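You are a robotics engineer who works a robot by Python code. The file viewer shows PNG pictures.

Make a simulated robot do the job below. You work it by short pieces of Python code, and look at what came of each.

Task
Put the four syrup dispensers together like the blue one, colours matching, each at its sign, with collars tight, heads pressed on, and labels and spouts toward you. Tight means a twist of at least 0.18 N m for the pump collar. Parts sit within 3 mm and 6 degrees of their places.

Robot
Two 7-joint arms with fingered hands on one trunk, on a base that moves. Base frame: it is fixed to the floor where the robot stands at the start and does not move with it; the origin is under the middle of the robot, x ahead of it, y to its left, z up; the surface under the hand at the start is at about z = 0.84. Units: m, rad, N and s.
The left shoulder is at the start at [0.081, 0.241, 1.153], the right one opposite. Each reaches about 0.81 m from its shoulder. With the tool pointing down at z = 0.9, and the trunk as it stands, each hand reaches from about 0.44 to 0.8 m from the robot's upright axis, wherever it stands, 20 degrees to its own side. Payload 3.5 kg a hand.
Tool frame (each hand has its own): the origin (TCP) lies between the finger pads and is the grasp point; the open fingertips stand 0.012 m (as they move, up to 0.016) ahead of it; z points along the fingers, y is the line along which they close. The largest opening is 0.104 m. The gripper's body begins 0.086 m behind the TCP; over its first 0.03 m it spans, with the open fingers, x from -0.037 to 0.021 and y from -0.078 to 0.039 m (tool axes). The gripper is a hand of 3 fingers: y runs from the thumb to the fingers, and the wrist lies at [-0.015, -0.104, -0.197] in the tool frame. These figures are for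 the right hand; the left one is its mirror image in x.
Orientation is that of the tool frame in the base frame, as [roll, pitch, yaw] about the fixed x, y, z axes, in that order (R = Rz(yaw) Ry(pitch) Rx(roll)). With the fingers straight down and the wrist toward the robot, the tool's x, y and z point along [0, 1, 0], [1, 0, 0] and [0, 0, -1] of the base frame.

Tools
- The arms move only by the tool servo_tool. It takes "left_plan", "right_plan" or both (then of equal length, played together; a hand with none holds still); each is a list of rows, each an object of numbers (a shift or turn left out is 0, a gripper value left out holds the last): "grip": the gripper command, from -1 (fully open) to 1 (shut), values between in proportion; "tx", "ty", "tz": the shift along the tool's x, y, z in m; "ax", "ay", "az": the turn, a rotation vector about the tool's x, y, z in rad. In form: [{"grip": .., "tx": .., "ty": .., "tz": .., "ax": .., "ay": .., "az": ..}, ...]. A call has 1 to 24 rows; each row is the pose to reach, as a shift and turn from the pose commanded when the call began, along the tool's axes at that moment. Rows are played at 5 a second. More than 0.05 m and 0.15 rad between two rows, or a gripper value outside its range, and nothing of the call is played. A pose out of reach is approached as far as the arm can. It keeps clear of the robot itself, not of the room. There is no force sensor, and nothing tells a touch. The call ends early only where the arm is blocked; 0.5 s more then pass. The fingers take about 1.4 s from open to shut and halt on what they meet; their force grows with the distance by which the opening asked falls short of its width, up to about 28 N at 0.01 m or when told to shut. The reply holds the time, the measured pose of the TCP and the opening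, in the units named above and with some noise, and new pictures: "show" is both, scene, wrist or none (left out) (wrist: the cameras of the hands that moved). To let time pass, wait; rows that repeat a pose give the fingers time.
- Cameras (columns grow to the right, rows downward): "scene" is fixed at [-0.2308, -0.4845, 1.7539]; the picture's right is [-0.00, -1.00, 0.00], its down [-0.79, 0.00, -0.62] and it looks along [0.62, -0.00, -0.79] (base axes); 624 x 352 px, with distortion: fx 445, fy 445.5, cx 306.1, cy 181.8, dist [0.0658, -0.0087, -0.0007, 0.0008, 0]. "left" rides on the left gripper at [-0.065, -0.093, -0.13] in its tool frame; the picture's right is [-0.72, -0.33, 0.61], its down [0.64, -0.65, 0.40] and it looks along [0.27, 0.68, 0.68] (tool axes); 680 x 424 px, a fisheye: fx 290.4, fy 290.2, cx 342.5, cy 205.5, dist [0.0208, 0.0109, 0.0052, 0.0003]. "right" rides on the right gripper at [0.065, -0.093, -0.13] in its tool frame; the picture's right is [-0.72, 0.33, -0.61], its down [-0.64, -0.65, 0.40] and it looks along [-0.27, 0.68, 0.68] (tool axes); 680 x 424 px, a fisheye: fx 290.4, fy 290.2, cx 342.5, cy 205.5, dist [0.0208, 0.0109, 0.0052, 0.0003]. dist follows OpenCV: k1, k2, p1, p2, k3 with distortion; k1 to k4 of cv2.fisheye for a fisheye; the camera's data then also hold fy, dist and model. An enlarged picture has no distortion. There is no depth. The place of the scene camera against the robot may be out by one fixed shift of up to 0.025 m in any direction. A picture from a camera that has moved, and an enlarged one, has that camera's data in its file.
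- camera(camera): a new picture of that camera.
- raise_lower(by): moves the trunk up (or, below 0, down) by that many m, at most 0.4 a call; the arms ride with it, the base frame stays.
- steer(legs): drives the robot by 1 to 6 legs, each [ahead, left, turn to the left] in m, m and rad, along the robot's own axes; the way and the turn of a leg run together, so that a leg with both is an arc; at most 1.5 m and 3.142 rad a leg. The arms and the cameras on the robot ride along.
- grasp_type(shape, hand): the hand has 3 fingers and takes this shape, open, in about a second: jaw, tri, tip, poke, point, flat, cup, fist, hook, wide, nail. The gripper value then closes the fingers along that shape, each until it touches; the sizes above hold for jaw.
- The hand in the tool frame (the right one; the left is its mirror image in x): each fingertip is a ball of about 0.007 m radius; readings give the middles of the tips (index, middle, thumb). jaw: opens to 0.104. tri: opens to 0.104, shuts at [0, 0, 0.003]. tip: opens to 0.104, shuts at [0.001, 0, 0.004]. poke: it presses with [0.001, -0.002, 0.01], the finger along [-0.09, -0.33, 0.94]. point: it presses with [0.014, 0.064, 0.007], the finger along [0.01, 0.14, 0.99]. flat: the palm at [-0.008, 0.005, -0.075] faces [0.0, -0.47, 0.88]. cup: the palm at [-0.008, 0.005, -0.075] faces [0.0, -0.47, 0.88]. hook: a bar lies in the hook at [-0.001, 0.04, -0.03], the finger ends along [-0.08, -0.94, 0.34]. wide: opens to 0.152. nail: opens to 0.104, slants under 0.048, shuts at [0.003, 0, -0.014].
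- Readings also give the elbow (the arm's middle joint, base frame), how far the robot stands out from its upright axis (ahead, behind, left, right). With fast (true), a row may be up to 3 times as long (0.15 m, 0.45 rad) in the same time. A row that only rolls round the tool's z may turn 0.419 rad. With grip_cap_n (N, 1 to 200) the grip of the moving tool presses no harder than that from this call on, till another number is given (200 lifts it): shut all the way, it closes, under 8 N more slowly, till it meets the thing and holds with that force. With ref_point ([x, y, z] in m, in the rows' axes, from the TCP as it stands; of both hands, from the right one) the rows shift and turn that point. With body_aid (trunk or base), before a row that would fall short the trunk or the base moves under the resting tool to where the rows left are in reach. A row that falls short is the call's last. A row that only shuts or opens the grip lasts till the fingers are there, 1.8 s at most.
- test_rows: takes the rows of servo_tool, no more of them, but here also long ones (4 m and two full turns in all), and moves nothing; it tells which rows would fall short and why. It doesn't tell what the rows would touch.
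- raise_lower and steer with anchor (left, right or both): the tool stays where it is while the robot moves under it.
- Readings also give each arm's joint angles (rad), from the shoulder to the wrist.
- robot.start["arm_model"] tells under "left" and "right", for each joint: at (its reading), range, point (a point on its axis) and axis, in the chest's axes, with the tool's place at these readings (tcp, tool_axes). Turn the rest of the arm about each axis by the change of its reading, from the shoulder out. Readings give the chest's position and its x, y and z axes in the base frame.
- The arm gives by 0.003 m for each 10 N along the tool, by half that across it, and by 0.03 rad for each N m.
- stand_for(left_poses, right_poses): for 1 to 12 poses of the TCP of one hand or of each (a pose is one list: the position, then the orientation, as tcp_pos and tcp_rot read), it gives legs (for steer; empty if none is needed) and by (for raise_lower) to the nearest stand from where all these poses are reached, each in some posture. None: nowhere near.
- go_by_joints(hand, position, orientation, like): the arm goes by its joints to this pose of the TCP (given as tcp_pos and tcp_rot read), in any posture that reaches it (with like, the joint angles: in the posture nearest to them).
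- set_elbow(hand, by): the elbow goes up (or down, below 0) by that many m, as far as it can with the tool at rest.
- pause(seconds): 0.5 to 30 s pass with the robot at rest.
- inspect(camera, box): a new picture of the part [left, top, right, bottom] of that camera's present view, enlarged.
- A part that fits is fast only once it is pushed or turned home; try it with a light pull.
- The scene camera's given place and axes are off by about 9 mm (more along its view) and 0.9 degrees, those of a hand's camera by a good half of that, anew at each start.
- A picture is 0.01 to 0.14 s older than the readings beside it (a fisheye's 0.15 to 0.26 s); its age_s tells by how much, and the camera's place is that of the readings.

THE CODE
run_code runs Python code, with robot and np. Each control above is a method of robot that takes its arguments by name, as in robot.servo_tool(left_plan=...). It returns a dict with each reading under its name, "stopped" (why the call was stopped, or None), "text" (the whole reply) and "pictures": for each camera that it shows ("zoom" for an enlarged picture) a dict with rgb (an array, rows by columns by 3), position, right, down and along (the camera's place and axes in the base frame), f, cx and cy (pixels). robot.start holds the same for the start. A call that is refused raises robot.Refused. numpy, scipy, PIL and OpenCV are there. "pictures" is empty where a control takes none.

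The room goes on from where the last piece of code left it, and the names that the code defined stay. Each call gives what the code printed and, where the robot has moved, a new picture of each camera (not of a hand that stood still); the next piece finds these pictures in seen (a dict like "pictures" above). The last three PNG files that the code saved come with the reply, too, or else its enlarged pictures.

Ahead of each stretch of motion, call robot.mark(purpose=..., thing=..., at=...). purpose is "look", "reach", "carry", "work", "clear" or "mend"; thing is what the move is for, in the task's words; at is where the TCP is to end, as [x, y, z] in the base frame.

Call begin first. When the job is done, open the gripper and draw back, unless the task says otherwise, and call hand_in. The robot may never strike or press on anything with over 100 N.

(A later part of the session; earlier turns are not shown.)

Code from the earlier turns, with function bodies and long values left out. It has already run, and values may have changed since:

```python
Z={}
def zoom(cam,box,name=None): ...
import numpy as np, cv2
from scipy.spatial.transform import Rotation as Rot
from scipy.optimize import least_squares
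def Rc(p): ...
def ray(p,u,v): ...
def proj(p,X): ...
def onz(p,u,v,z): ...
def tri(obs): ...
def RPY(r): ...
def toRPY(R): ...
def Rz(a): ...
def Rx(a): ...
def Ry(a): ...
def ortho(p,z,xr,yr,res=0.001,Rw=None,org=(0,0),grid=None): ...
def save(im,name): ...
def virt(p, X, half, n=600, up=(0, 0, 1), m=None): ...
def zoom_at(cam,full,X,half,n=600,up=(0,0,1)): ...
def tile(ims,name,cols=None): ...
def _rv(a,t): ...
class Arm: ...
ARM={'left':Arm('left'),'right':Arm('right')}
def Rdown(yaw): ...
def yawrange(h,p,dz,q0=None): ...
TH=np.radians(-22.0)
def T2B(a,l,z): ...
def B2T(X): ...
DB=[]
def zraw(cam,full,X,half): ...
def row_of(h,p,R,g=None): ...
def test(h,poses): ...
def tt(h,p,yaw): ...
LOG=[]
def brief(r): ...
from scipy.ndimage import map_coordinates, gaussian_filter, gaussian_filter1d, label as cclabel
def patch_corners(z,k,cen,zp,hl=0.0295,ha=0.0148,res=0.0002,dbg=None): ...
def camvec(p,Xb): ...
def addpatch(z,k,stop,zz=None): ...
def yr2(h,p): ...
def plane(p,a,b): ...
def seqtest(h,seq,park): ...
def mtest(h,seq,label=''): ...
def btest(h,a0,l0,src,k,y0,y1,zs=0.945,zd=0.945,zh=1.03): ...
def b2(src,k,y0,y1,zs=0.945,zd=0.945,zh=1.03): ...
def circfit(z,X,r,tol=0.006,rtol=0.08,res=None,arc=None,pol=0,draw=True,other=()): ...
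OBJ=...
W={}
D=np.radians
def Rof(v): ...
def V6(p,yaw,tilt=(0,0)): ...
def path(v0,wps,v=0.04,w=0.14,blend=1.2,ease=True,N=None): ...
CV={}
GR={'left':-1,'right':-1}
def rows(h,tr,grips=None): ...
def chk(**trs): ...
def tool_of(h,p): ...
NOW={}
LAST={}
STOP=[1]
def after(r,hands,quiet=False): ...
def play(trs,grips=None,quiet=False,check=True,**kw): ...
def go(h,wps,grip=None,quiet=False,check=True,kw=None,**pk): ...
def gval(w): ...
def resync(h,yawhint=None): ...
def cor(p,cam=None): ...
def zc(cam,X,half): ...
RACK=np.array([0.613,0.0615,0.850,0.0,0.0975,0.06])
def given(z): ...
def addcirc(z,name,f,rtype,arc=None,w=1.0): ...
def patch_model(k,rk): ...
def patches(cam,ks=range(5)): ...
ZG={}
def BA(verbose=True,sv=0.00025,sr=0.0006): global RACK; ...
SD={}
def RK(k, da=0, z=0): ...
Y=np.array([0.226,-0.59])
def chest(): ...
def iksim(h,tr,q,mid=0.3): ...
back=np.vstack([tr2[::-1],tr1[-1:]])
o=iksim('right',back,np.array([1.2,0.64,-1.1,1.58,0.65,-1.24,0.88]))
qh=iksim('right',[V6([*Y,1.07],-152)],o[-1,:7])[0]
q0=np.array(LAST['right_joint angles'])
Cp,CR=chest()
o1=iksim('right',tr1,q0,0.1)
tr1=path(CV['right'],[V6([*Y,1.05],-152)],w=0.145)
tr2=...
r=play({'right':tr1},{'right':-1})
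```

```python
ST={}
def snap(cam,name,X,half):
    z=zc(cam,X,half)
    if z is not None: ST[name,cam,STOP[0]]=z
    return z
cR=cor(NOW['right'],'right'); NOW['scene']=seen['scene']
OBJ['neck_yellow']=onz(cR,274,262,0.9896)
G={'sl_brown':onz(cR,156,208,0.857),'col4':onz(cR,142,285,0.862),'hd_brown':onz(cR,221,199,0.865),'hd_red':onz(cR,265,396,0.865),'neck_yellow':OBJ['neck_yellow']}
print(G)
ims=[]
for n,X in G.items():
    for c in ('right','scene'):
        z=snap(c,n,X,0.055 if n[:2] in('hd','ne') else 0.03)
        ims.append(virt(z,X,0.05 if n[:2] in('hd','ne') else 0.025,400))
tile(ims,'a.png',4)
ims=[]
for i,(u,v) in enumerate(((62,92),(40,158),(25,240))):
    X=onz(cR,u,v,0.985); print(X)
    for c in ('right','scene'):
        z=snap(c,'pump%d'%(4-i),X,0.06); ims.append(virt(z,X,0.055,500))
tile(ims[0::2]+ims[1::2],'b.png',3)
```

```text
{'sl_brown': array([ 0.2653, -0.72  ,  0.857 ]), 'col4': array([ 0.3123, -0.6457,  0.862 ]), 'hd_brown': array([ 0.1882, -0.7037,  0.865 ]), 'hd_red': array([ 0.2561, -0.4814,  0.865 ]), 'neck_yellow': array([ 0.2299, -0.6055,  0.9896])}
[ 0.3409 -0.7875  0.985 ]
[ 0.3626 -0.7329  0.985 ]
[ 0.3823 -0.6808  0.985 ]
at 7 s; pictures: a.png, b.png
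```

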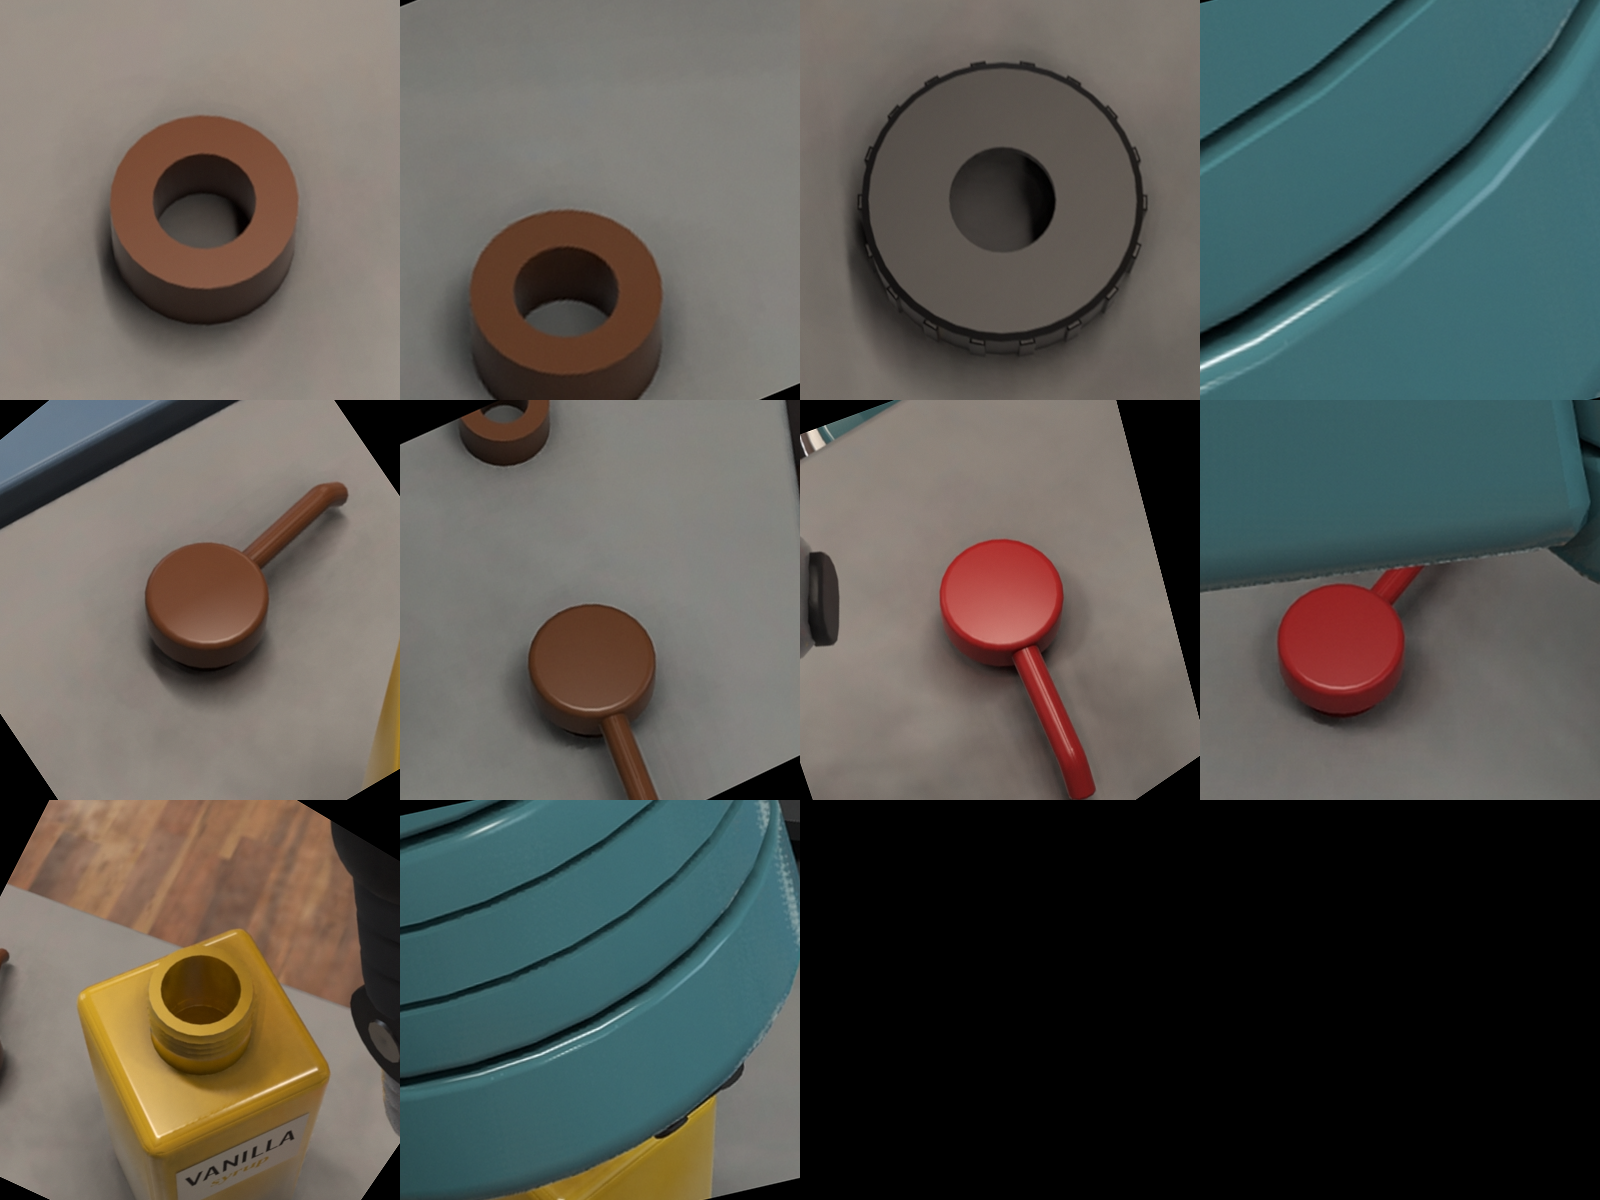

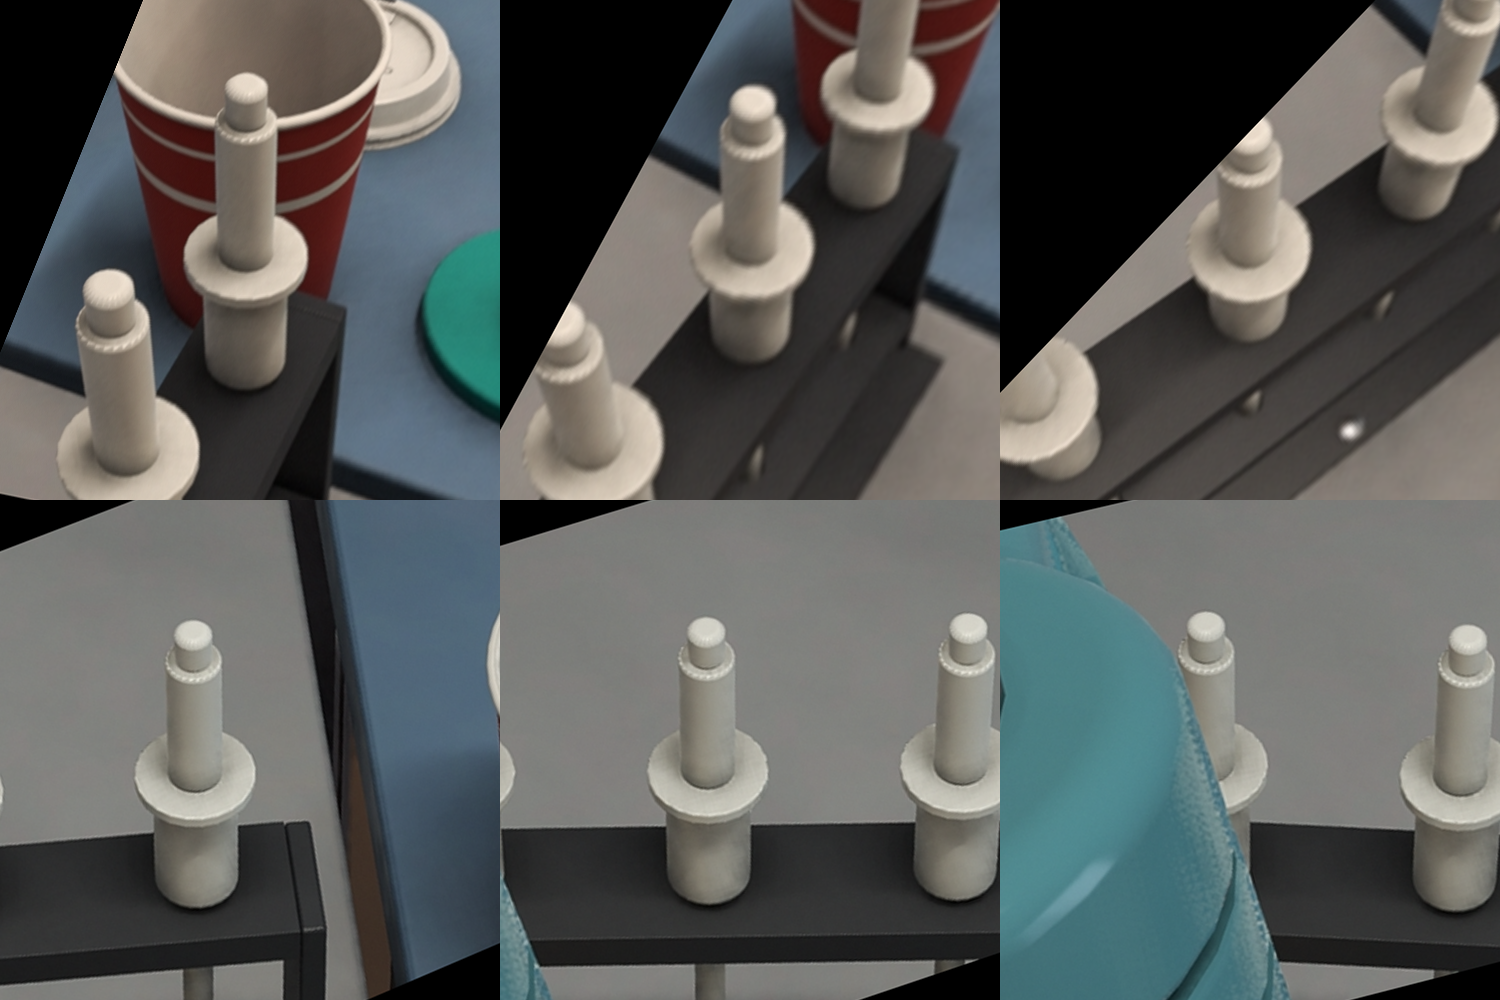

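```python
ims=[]
def meas(z,name,X,r,rt,add=True,minq=0.7,w=1.0,**k):
    f=circfit(z,X,r,**k)
    if f is None: print(name,z['cam'],'no fit'); return None
    cv2.putText(f['ov'],name+' '+z['cam'],(3,292),0,0.5,(255,255,255),1); ims.append(f['ov'])
    print(name,z['cam'],z.get('stop'),f['c'],'r %.2f q %.2f'%(f['r']*1e3,f['q']))
    if add and f['q']>=minq: addcirc(z,name,f,rt,arc=k.get('arc'),w=w)
    return f
S=STOP[0]
zs0=Z['s_right']; zs0['cam']='scene'; zs0['stop']=0; zs0=cor(zs0)
meas(ST['neck_yellow','right',S],'neck_yellow',OBJ['neck_yellow'],0.010,'neck',pol=1,rtol=0.05); ZG['neck_yellow']='neck'
meas(zs0,'neck_yellow',onz(zs0,223,78,0.9896),0.010,'neck',pol=1,rtol=0.05)
meas(ST['sl_brown','right',S],'sl_brown',G['sl_brown'],0.0117,'sl_out',rtol=0.05)
z=ST['sl_brown','scene',S]; meas(z,'sl_brown',onz(zs0,365,133,0.857),0.0119,'sl_out',rtol=0.05)
meas(ST['sl_brown','right',S],'sl_brown',G['sl_brown'],0.0064,'sl_in',rtol=0.05,tol=0.002)
meas(z,'sl_brown',onz(zs0,365,133,0.857),0.0065,'sl_in',rtol=0.05,tol=0.002)
meas(ST['col4','right',S],'col4',G['col4'],0.0066,'col_in',rtol=0.06,tol=0.002)
for n,pu in (('pump4',(245,255)),('pump3',(252,243))):
    z=ST[n,'right',S]; meas(z,n,z['X'],0.0132,'flange',rtol=0.08,tol=0.005,add=False)
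    z=ST[n,'scene',S]; meas(z,n,z['X']+[-0.004,0.012,0],0.013,'flange',rtol=0.08,tol=0.01,add=False)
tile(ims,'a.png',4)
BA(); print({k:(OBJ[k],SD[k]) for k in SD})
```

```text
neck_yellow right 2 [ 0.2268 -0.6053  0.9896] r 9.99 q 1.00
neck_yellow scene 0 [ 0.2218 -0.5953  0.9896] r 9.95 q 0.82
sl_brown right 2 [ 0.265  -0.7195  0.857 ] r 11.74 q 0.94
sl_brown scene 2 [ 0.255  -0.7104  0.857 ] r 11.89 q 1.00
sl_brown right 2 [ 0.2649 -0.7196  0.857 ] r 6.40 q 0.92
sl_brown scene 2 [ 0.255  -0.7104  0.857 ] r 6.49 q 0.93
col4 right 2 [ 0.3121 -0.6456  0.862 ] r 6.61 q 0.86
pump4 right 2 [ 0.3417 -0.7866  0.985 ] r 13.78 q 0.67
pump4 scene 2 [ 0.3406 -0.7739  0.985 ] r 13.20 q 0.81
pump3 right 2 [ 0.362  -0.7345  0.985 ] r 13.87 q 0.40
pump3 scene 2 [ 0.3608 -0.7223  0.985 ] r 13.19 q 0.83
left [ 1.4 -1.3 -1.9 -6.6  6.9  0.7] sd [1.9 1.8 2.2 2.9 2.  3. ]
right [  5.6   3.8   4.4 -13.5  -8.1  -6.4] sd [1.7 1.2 1.9 2.7 2.2 2.9]
scene [  8.9  -0.4   5.1 -12.4  -3.1  -2.5] sd [2.3 2.2 2.8 1.7 2.7 3.4]
rack [0.6127 0.0564 0.8444 0.0105 0.0983 0.0602] sd [1.8 1.  2.9] rms mm [0.08 0.1 ] view corr max [0.1 0.4 0.5 0.6 0.3 1. ] rad {'col_in': 6.62, 'neck': 10.03, 'sl_in': 6.54, 'sl_out': 12.0}
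{'neck_brown': (array([ 0.4338, -0.1347,  0.9891]), array([0.0015, 0.001 , 0.0028])), 'neck_green': (array([ 0.3877, -0.36  ,  0.9891]), array([0.0006, 0.0006, 0.0028])), 'neck_red': (array([ 0.3688, -0.2346,  0.9891]), array([0.0011, 0.0007, 0.0028])), 'col4': (array([ 0.3086, -0.6414,  0.8617]), array([0.0016, 0.0028, 0.0198])), 'neck_yellow': (array([ 0.2231, -0.6011,  0.9891]), array([0.0006, 0.0005, 0.0028])), 'sl_brown': (array([ 0.26  , -0.718 ,  0.8498]), array([0.001 , 0.0007, 0.003 ]))}
at 7 s; pictures: a.png
```

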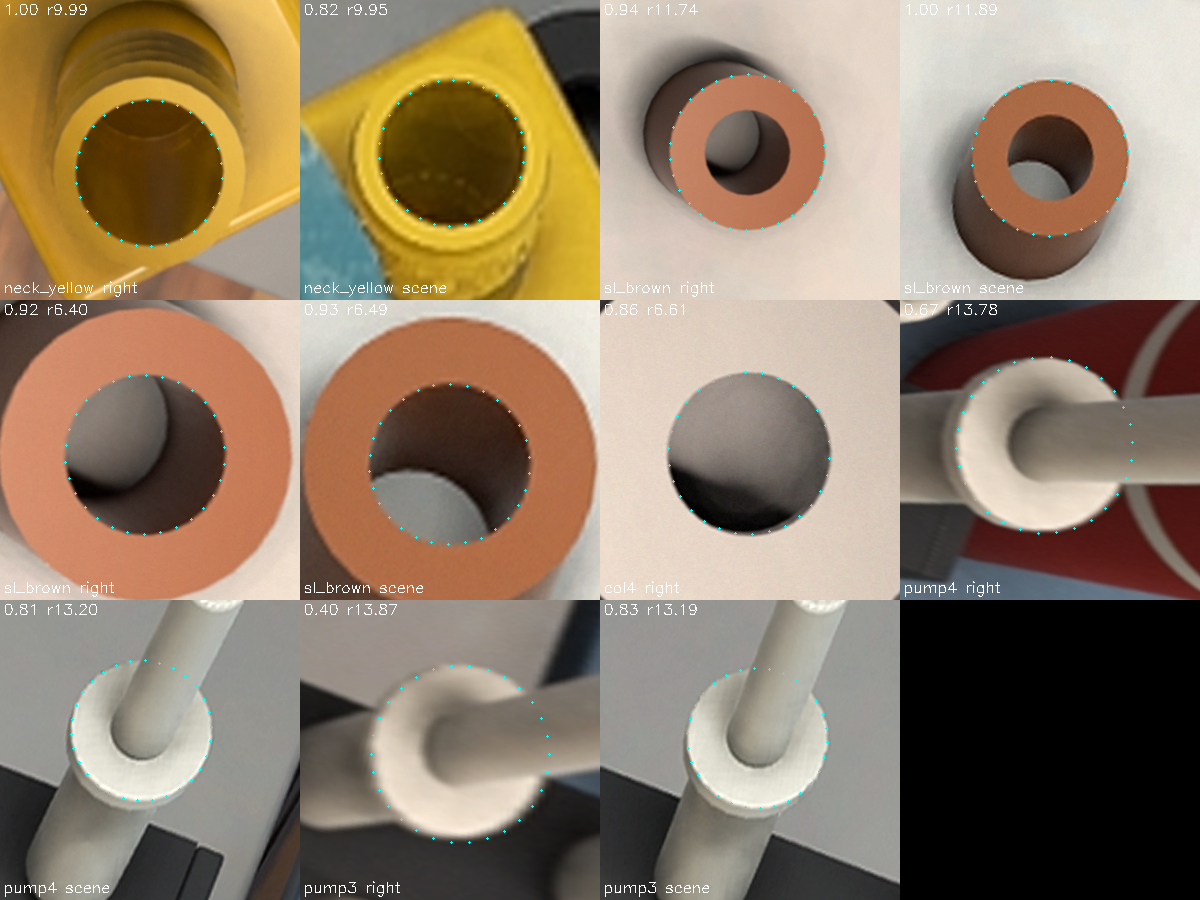

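```python
lib9 = r'''
def sqyaw(z,c,zs,yaw0,span=6,band=(0.019,0.031),hl=0.017,ov=None):
    res=0.00025; half=0.045; im=ortho(z,zs,(c[0]-half,c[0]+half),(c[1]-half,c[1]+half),res=res); g=gaussian_filter(np.log(im.astype(np.float32)+12),(0.8,0.8,0))
    t=np.linspace(-hl,hl,60); d=np.arange(band[0],band[1],res/1.5)
    def score(y,sides=False):
        out=[]
        for s in range(4):
            a=D(y+90*s); X=np.outer(d,np.ones_like(t))*np.cos(a)-np.outer(np.ones_like(d),t)*np.sin(a); Y=np.outer(d,np.ones_like(t))*np.sin(a)+np.outer(np.ones_like(d),t)*np.cos(a)
            pr=np.stack([map_coordinates(g[...,k],[(half-X)/res,(half-Y)/res],order=1).mean(1) for k in range(3)],1); out.append((np.diff(pr,axis=0)**2).sum())
        return np.array(out)
    ys=np.arange(yaw0-span,yaw0+span+.01,0.1); Sc=np.array([score(y) for y in ys]); y=ys[np.argmax(np.sqrt(Sc).sum(1))]
    if ov is not None:
        o=ortho(z,zs,(-half,half),(-half,half),res=res,Rw=Rz(D(y)),org=c[:2])
        for q in (-0.026,0.026):
            k=int(round((half+q)/res))
            for a,b in ((0,60),(300,360)): cv2.line(o,(k,a),(k,b),(0,255,255),1); cv2.line(o,(a,k),(b,k),(0,255,255),1)
        cv2.circle(o,(180,180),52,(0,255,255),1); ov.append(o)
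    return round(y,2),np.round(ys[Sc.argmax(0)],1)
'''
open('lib.py','a').write(lib9); exec(lib9)
ims=[]
print(sqyaw(cor(ST['neck_yellow','right',2]),OBJ['neck_yellow'],0.967,28,ov=ims))
for n,y in (('neck_brown',33.8),('neck_red',-11.6),('neck_green',-22.5)):
    for c in ('left','right'): print(n,c,sqyaw(cor(W[n,c]),OBJ[n],0.967,y,ov=ims))
tile(ims,'a.png',4)
```

```text
(np.float64(27.3), array([27.7, 27.1, 27.2, 27. ]))
neck_brown left (np.float64(33.5), array([33.4, 33.5, 33.7, 33.4]))
neck_brown right (np.float64(33.3), array([33.3, 33.4, 33.1, 33.9]))
neck_red left (np.float64(-10.8), array([-10.8, -10.7, -10.8, -10.9]))
neck_red right (np.float64(-10.7), array([-10.6, -10.3, -10.8, -10.9]))
neck_green left (np.float64(-22.0), array([-22.1, -21.9, -22. , -22.2]))
neck_green right (np.float64(-22.0), array([-22.1, -22.1, -22.1, -21.7]))
at 7 s; pictures: a.png
```

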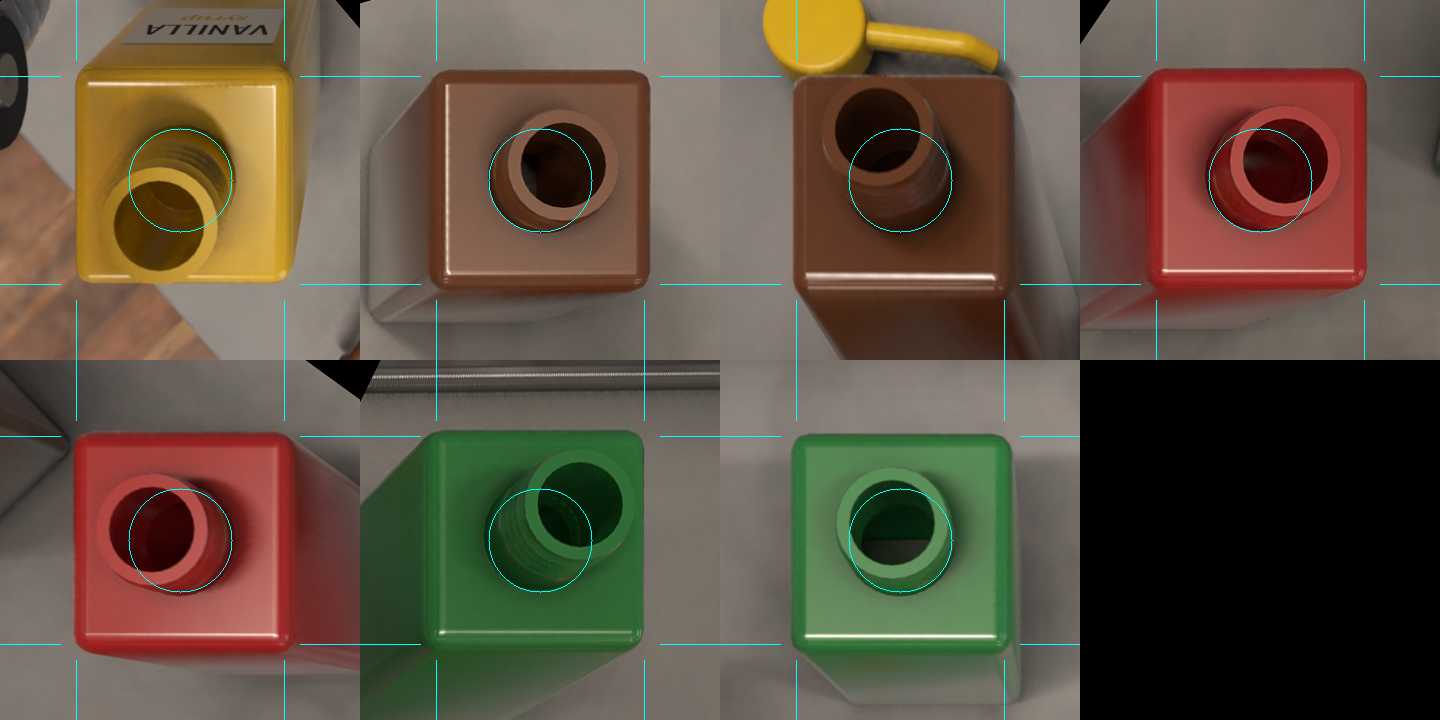

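```python
def err(h):
    t,R=tool_of(h,NOW[h]); return t-CV[h][:3], Rot.from_matrix(R@Rof(CV[h]).T).as_rotvec()
def aim(h,p,yaw,tilt=(0,0),comp=True):
    "command that should put the real TCP at p, given the present standing error"
    e,a=err(h); v=V6(p,yaw,tilt)
    if comp: v[:3]-=e; v[3]-=a[2]; v[4:]-=a[:2]
    return v
def grab(h,wps,wopen,cap,v=0.03,close=1.0,**pk):
    tr=path(CV[h],wps,v=v,**pk); n=len(tr); g=list(np.linspace(GR[h],gval(wopen),n+1)[1:])
    tr=np.vstack([tr,tr[-1:],tr[-1:]]); g+=[g[-1],close]
    return play({h:tr},{h:g},grip_cap_n=cap)
X=OBJ['neck_yellow']; t=aim('right',[X[0],X[1],0.953],-152.7); t[4:]=0
up=t.copy(); up[2]=1.01
r=grab('right',[up,t],0.085,15)
print(r['right_fingertips'])
```

```text
right tcp [ 0.2236 -0.6011  0.953 ] -cmd mm [-0.9  0.2  0.4] rot mrad [ 0.5 -0.4 -0.6] yaw -152.9 open 0.051 q [0.243, 1.564, -0.702, 1.676, 1.297, -1.665, 2.838] t 10.0
[[0.0058, 0.0309, 0.0044], [-0.0109, 0.032, 0.0042], [0.0004, -0.0347, 0.0031]]
at 10 s; pictures: scene, right
```

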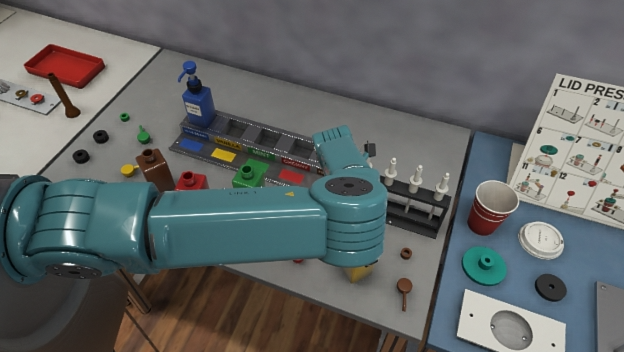

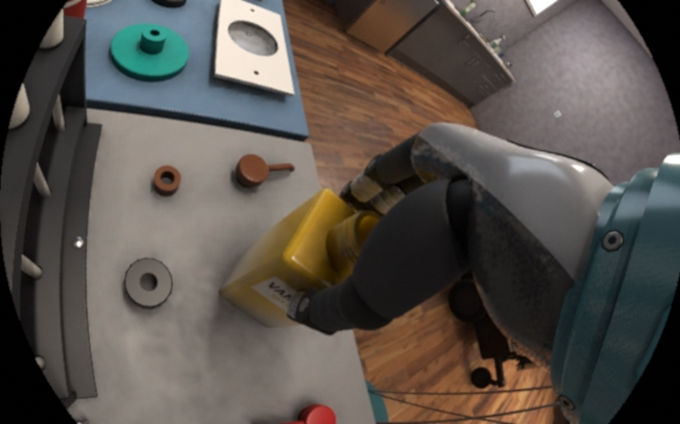

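```python
lib10 = r'''
def box_sil(cam,c,R,w,h,rc,n=14):
    """silhouette samples of a rounded box: c = middle of its bottom; returns points, outward normals"""
    hw=np.array([w/2-rc,w/2-rc,h/2-rc]); cc=R.T@(np.array(cam)-c)-[0,0,h/2]; P=[];Nn=[];ID=[]
    for ax in range(3):
        i,j=[k for k in range(3) if k!=ax]
        for si in (-1,1):
            for sj in (-1,1):
                v=np.array([cc[i]-si*hw[i],cc[j]-sj*hw[j]]); Dd=np.linalg.norm(v); a0=np.arctan2(v[1],v[0]); da=np.arccos(rc/Dd)
                for a in (a0+da,a0-da):
                    if np.cos(a)*si>=0 and np.sin(a)*sj>=0:
                        for t in np.linspace(-0.92,0.92,n if ax<2 else 2*n):
                            p=np.zeros(3); nn=np.zeros(3); nn[i],nn[j]=np.cos(a),np.sin(a); p[i],p[j],p[ax]=si*hw[i],sj*hw[j],t*hw[ax]
                            P.append(p+rc*nn+[0,0,h/2]); Nn.append(nn); ID.append(ax)
    return np.array(P),np.array(Nn)
def draw(z,P,col=(0,255,255),im=None,rad=1):
    im=z['rgb'].copy() if im is None else im
    for u,v in np.atleast_2d(proj(z,P)):
        if abs(u)<1e4 and abs(v)<1e4: cv2.circle(im,(int(round(u)),int(round(v))),rad,col,-1)
    return im
def ring(c,r,R=np.eye(3),n=36):
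    a=np.arange(n)*2*np.pi/n; return np.array(c)+r*np.stack([np.cos(a),np.sin(a),0*a],1)@R.T
'''
open('lib.py','a').write(lib10); exec(lib10)
ims=[]; S=STOP[0]
z=snap('right','sl_brown',OBJ['sl_brown'],0.03); meas(z,'sl_brown',OBJ['sl_brown'],0.012,'sl_out',rtol=0.04,tol=0.003); meas(z,'sl_brown',OBJ['sl_brown'],0.0065,'sl_in',rtol=0.05,tol=0.002)
z=snap('right','col4',OBJ['col4'],0.03); meas(z,'col4',OBJ['col4'],0.0066,'col_in',rtol=0.08,tol=0.002)
snap('right','hd_brown',G['hd_brown'],0.06)
BA(); print({k:(OBJ[k],SD[k]) for k in SD})
X=OBJ['neck_yellow']; ZT=0.838
zb=snap('right','bottle_y',[X[0],X[1],0.93],0.07); vb=virt(zb,[X[0],X[1],0.93],0.07,800)
zh=cor(ST['neck_yellow','right',2]); vh=virt(zh,[X[0],X[1],0.95],0.06,800)
out=[]
for v in (vb,vh):
    c=np.array([X[0],X[1],ZT]); Rb=Rz(D(27.3)); P,Nn=box_sil(v['position'],c,Rb,0.055,X[2]-0.022-ZT,0.004)
    im=draw(v,c+P@Rb.T); im=draw(v,ring(X,0.013),im=im); im=draw(v,ring(X-[0,0,0.022],0.013),im=im); out.append(im)
tile(out,'a.png')
```

```text
sl_brown right 3 [ 0.2597 -0.7179  0.8498] r 12.08 q 0.99
sl_brown right 3 [ 0.2596 -0.7179  0.8498] r 6.59 q 0.84
col4 right 3 [ 0.3088 -0.641   0.8617] r 6.59 q 0.87
left [ 1.7 -1.6 -2.1 -6.1  6.6  0.7] sd [1.8 1.8 2.2 2.8 2.  3. ]
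right [  5.7   3.9   4.4 -13.3  -7.5  -6.1] sd [1.7 1.2 1.9 2.7 2.1 2.9]
scene [  8.8  -0.1   6.1 -11.8  -3.   -2.4] sd [2.3 2.2 2.7 1.6 2.7 3.4]
rack [0.6128 0.056  0.8452 0.0101 0.0982 0.0601] sd [1.8 1.  2.8] rms mm [0.08 0.1 ] view corr max [0.1 0.4 0.5 0.6 0.4 1.1] rad {'col_in': 6.88, 'neck': 10.02, 'sl_in': 6.54, 'sl_out': 11.99}
{'neck_brown': (array([ 0.4338, -0.1352,  0.9896]), array([0.0015, 0.0009, 0.0027])), 'neck_green': (array([ 0.3877, -0.3601,  0.9896]), array([0.0006, 0.0006, 0.0027])), 'neck_red': (array([ 0.3689, -0.2349,  0.9896]), array([0.0011, 0.0006, 0.0027])), 'col4': (array([ 0.3076, -0.6426,  0.8512]), array([0.0009, 0.0009, 0.0066])), 'neck_yellow': (array([ 0.2232, -0.6009,  0.9896]), array([0.0006, 0.0005, 0.0027])), 'sl_brown': (array([ 0.26  , -0.7174,  0.851 ]), array([0.001 , 0.0006, 0.0028]))}
at 10 s; pictures: a.png
```

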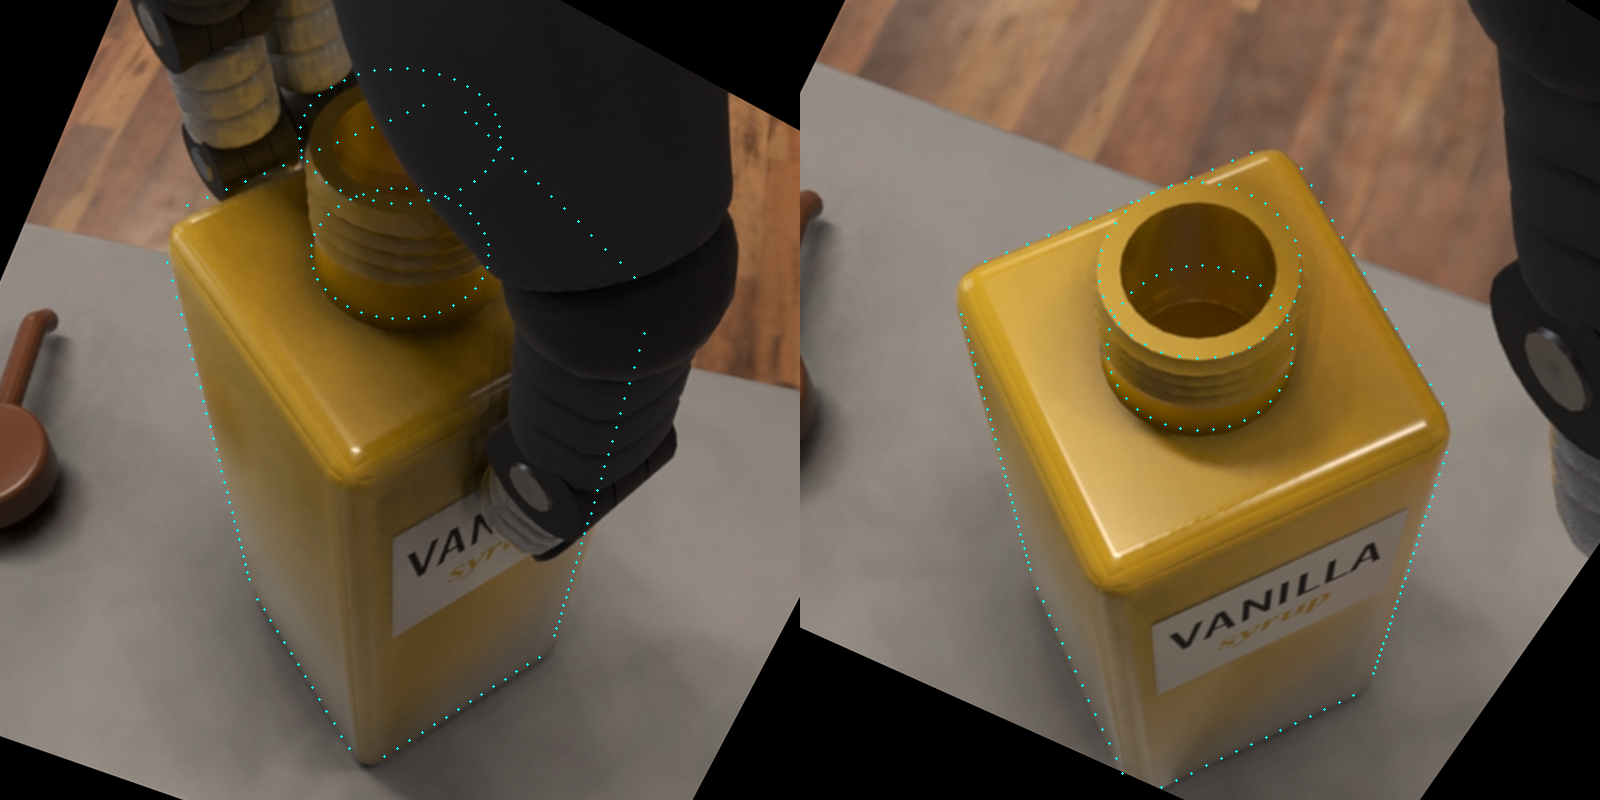

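```python
YR=np.degrees(TH+RACK[3]); print(YR,RK(1))
c=CV['right'].copy(); up=c.copy(); up[2]=1.0
pk=RK(1,0.002,1.003)
robot.mark(purpose='carry',thing='yellow bottle',at=[float(pk[0]),float(pk[1]),0.958])
tr=path(c,[up,V6([0.35,-0.50,1.03],-105),V6([0.47,-0.44,1.03],-72),V6([pk[0],pk[1],1.025],YR),V6(pk,YR)],v=0.04,w=0.148,blend=0.9); print(len(tr))
r=play({'right':tr}); print(r['right_fingertips'])
```

```text
-21.420012821999737 [ 0.6231 -0.2964  0.    ]
19
right tcp [ 0.6246 -0.2973  1.003 ] -cmd mm [-0.4 -0.2 -0. ] rot mrad [-3.1 -4.4  4.4] yaw -21.4 open 0.0486 q [1.126, 0.644, -1.075, 1.332, 0.604, -1.264, 1.011] t 14.2
[[0.0067, 0.03, 0.0048], [-0.0104, 0.0299, 0.0044], [0.0001, -0.0362, 0.0036]]
at 14 s; pictures: scene, right
```

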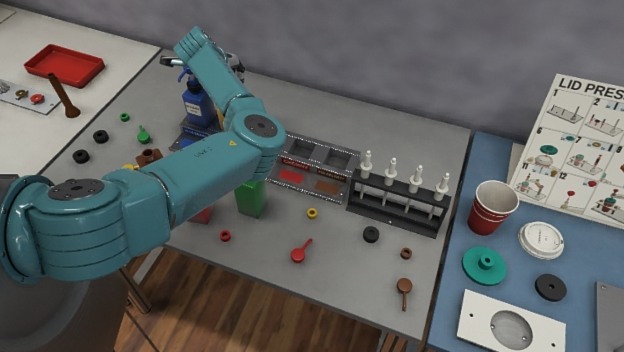

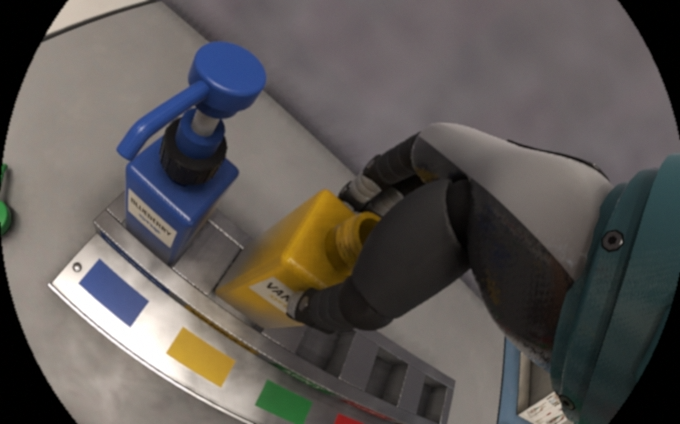

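```python
def fresh(*cams):
    for c in cams: NOW[c]=robot.camera(camera=c)['pictures'][c]
fresh('left','scene'); S=STOP[0]
patches('right'); patches('left'); patches('scene')
ims=[]
z=snap('scene','col4',OBJ['col4'],0.03); meas(z,'col4',OBJ['col4'],0.0068,'col_in',rtol=0.08,tol=0.004,minq=0.5)
BA()
b0=RK(0,0,1.015); zB=snap('right','blue',b0,0.06); vB=virt(zB,b0,0.055,800)
t,R=tool_of('right',NOW['right']); cb=np.array([t[0],t[1],0.935])
vs=[]
for c in ('right','left'):
    z=snap(c,'bottle_y',cb,0.085); v=virt(z,cb,0.08,800); vs.append(v)
out=[]
for v in vs:
    c0=t+[0,0,-0.115]; Rb=Rz(D(YR)); P,Nn=box_sil(v['position'],c0,Rb,0.055,0.129,0.004); out.append(draw(v,c0+P@Rb.T))
tile(out,'a.png'); save(vB['rgb'],'b.png')
```

```text
right patches (a,l error mm) [(0, [1.2, -0.5]), (1, [1.1, -0.6]), (2, [1.1, -0.4])]
left patches (a,l error mm) [(0, [-1.3, -0.9]), (1, [-1.5, -0.8]), (2, [-1.8, -0.7]), (3, [-2.0, -0.5]), (4, [-2.1, -0.5])]
scene patches (a,l error mm) [(3, [0.0, -0.1]), (4, [0.1, -0.2])]
col4 scene 4 [ 0.3108 -0.6427  0.8512] r 6.80 q 0.84
left [ 1.4 -2.6 -0.9 -3.8  7.6  2.5] sd [1.7 1.4 1.9 1.1 1.2 1.5]
right [  5.7   3.7   4.9 -15.6  -5.8  -3.7] sd [1.7 1.1 1.9 1.3 1.  1.2]
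scene [  6.7   0.1   6.6 -11.8  -0.5   0.8] sd [1.1 2.  2.3 1.3 1.1 1.4]
rack [0.6145 0.0553 0.8447 0.0062 0.0982 0.0601] sd [0.6 0.4 2.7] rms mm [0.08 0.1 ] view corr max [0.2 0.5 0.6 0.6 0.8 1.6] rad {'col_in': 6.76, 'neck': 10.02, 'sl_in': 6.54, 'sl_out': 12.0}
at 14 s; pictures: a.png, b.png
```

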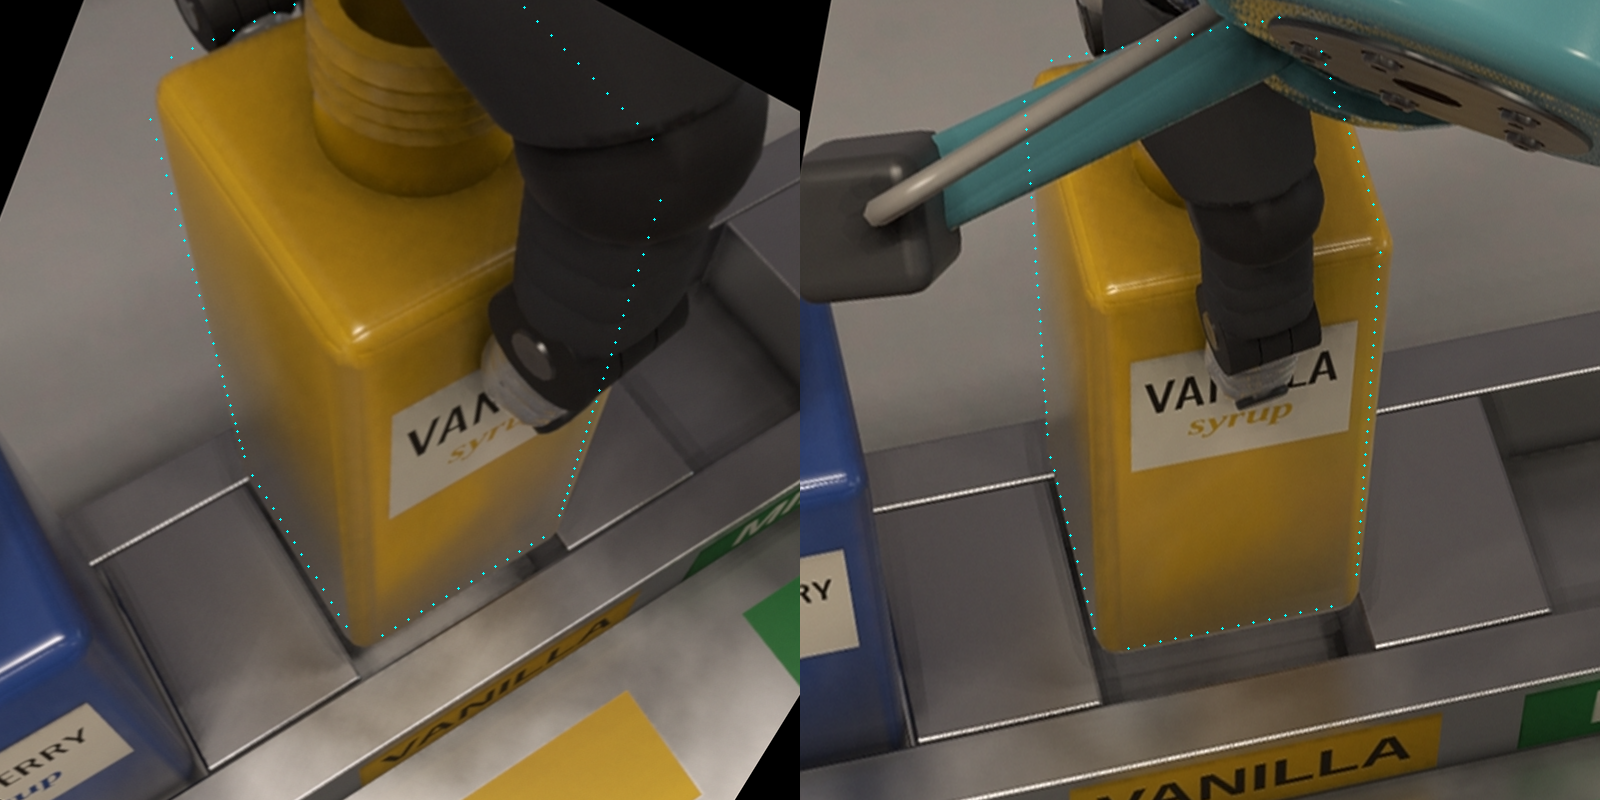

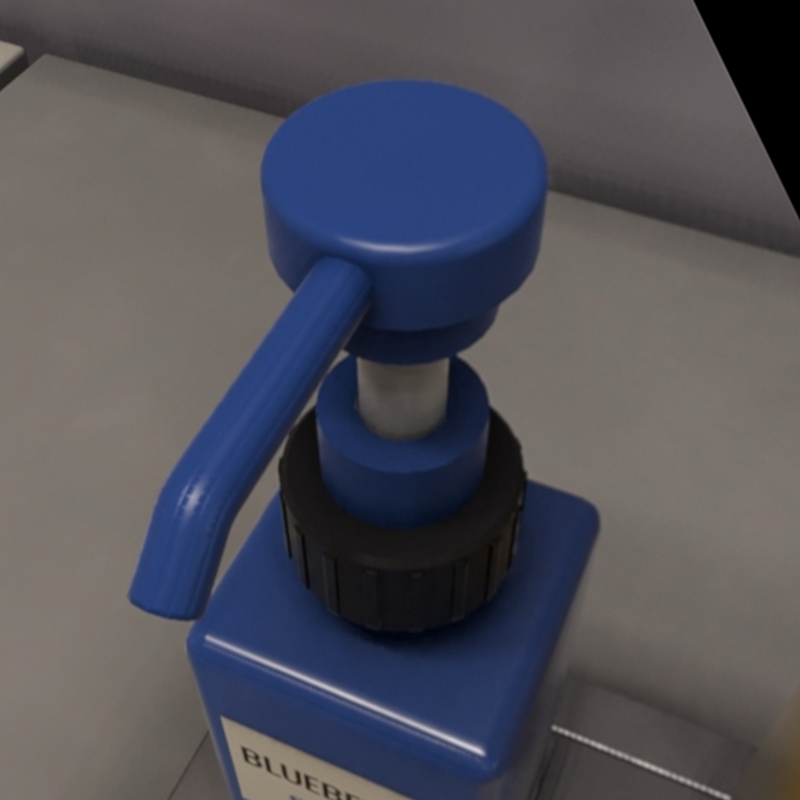

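```python
lib11 = r'''
def _prep(v):
    if '_g' not in v: v['_g']=gaussian_filter(np.log(v['rgb'].astype(np.float32)+10),(1.0,1.0,0))
    return v['_g']
def edgefit(views,model,c0,R0,sd_t=(.005,.005,.005),sd_r=(.05,.05,.05),sched=(3.0,2.0,1.2,0.8,0.5,0.5),gmin=0.004,mask=None,pivot=None,show=True):
    """model(cam,c,R)->(P,N) in the object frame. sched in mm. returns c,R,overlays,info"""
    x=np.zeros(6); c0=np.array(c0,float); pv=np.zeros(3) if pivot is None else np.array(pivot,float)
    def pose(x):
        R=Rot.from_rotvec(x[3:]).as_matrix()@R0; return c0+R0@pv-R@pv+x[:3],R
    for s in sched:
        c,R=pose(x); M=[]
        for iv,v in enumerate(views):
            g=_prep(v); P,N=model(v['position'],c,R); Wp=c+P@R.T; uv=proj(v,Wp)
            k=v['f']/np.mean((Wp-v['position'])@v['along'])*1e-3
            n=proj(v,Wp+1e-4*N@R.T)-uv; n/=np.linalg.norm(n,axis=1)[:,None]+1e-12; tg=n[:,::-1]*[1,-1]
            d=np.arange(-max(s*k,3),max(s*k,3)+.01,0.5); pr=0
            for o in (-2,0,2):
                Q=uv[:,None]+n[:,None]*d[None,:,None]+o*tg[:,None]
                pr=pr+np.stack([map_coordinates(g[...,ch],[Q[...,1],Q[...,0]],order=1,mode='nearest') for ch in range(3)],-1)/3
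            gr=np.sqrt((np.gradient(pr,0.5,axis=1)**2).mean(-1)); pk=np.zeros_like(gr,bool); pk[:,1:-1]=(gr[:,1:-1]>=gr[:,:-2])&(gr[:,1:-1]>gr[:,2:])
            sc=np.where(pk,np.minimum(gr,0.05)*np.exp(-0.5*(d/d[-1]*1.2)**2),0); b=sc.argmax(1); i=np.arange(len(b)); m=gr[i,b]
            bb=np.clip(b,1,len(d)-2); den=gr[i,bb-1]-2*gr[i,bb]+gr[i,bb+1]; sub=np.where(den<-1e-9,0.25*(gr[i,bb-1]-gr[i,bb+1])/np.minimum(den,-1e-9),0)
            E=uv+n*(d[b]+np.clip(sub,-.25,.25))[:,None]; H,W_=g.shape[:2]
            ok=(sc.max(1)>0)&(m>gmin)&(uv[:,0]>3)&(uv[:,0]<W_-4)&(uv[:,1]>3)&(uv[:,1]<H-4)
            if mask is not None: ok&=mask(v,uv,n,k,Wp)
            M.append((v,P[ok],n[ok],E[ok],np.sqrt(np.minimum(m[ok]/0.02,1)),k,uv))
        sg=max(0.08,s*0.18)
        def res(x,det=False):
            c,R=pose(x); rr=[((proj(v,c+P@R.T)-E)*n).sum(1)/k if len(P) else np.zeros(0) for v,P,n,E,w,k,_ in M]
            if det: return rr
            r=np.concatenate(rr)/sg; w=np.concatenate([m[4] for m in M])
            return np.r_[0.5*w*np.sign(r)*np.sqrt(np.log1p(r**2)),x[:3]/np.array(sd_t),x[3:]/np.array(sd_r)]
        f=least_squares(res,x,x_scale=[1e-3]*3+[1e-2]*3,max_nfev=30); x=f.x
    c,R=pose(x); rr=res(x,True); sd=np.sqrt(np.diag(np.linalg.pinv(f.jac.T@f.jac))); ov=[]
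    for (v,P,n,E,w,k,uv),r in zip(M,rr):
        im=v['rgb'].astype(float); im=np.clip(255*(im/255)**0.7,0,255).astype(np.uint8)
        for u in uv: cv2.circle(im,(int(round(u[0])),int(round(u[1]))),1,(255,0,255),-1)
        for e,q in zip(E,r):
            if abs(q)<0.2: cv2.circle(im,(int(round(e[0])),int(round(e[1]))),1,(0,255,0),-1)
        ov.append(im)
    info='inliers %s sd %s'%([(int((np.abs(r)<0.2).sum()),len(m[6])) for r,m in zip(rr,M)],np.round(sd*1e3,2))
    return c,R,ov,info
def tiltof(R):
    "rotation (x,y) that takes the vertical to the object's axis"
    z=R[:,2]*np.sign(R[2,2]); return np.array([-z[1],z[0]])
'''
open('lib.py','a').write(lib11); exec(lib11)
BH=0.129; BW=0.055; BRC=0.004
def bottle_model(cam,c,R):
    P,N=box_sil(cam,c,R,BW,BH,BRC); P=list(P);N=list(N)
    d=R.T@(np.array(cam)-c); a=np.arctan2(d[1],d[0])
    for t in a+np.radians(np.linspace(-85,85,18)):
        u=np.array([np.cos(t),np.sin(t),0]); P.append(0.013*u+[0,0,BH]); N.append(u)
    return np.array(P),np.array(N)
vs=[virt(cor(ST['bottle_y',c,S]),cb+[0,0,0.015],0.085,800) for c in ('right','left')]
c1,R1,ov,info=edgefit(vs,bottle_model,t+[-0.001,0,-0.115],Rz(D(YR)),pivot=[0,0,0.06]); print(c1,Rot.from_matrix(R1).as_rotvec(),tiltof(R1),np.degrees(np.arctan2(R1[1,0],R1[0,0])),info)
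tile(ov,'a.png')
ims=[]
for z in DB:
    if z['cam']!='scene' and z['what'][1] in (1,2):
        k=z['what'][1]; c=RK(k,0,0); ims.append(ortho(cor(z),0.874,(-0.04,0.04),(-0.04,0.04),res=0.0002,Rw=Rz(TH+RACK[3]),org=c[:2]))
for k in (2,3):
    z=snap('right','pocket%d'%k,RK(k,0,0.874),0.05); ims.append(ortho(z,0.874,(-0.04,0.04),(-0.04,0.04),res=0.0002,Rw=Rz(TH+RACK[3]),org=RK(k)[:2]))
for k in (3,4):
    z=snap('scene','pocket%d'%k,RK(k,0,0.874),0.05); ims.append(ortho(z,0.874,(-0.04,0.04),(-0.04,0.04),res=0.0002,Rw=Rz(TH+RACK[3]),org=RK(k)[:2]))
for im in ims:
    for q in (55,345):
        for a,b in ((0,40),(180,220),(360,400)): cv2.line(im,(q,a),(q,b),(255,255,0),1); cv2.line(im,(a,q),(b,q),(255,255,0),1)
tile(ims,'b.png',4)
```

```text
[ 0.6238 -0.2965  0.8881] [ 0.0101 -0.0122 -0.3692] [ 0.0077 -0.0137] -21.15872667781887 inliers [(57, 130), (94, 130)] sd [0.06 0.06 0.13 0.82 0.79 1.6 ]
at 14 s; pictures: a.png, b.png
```

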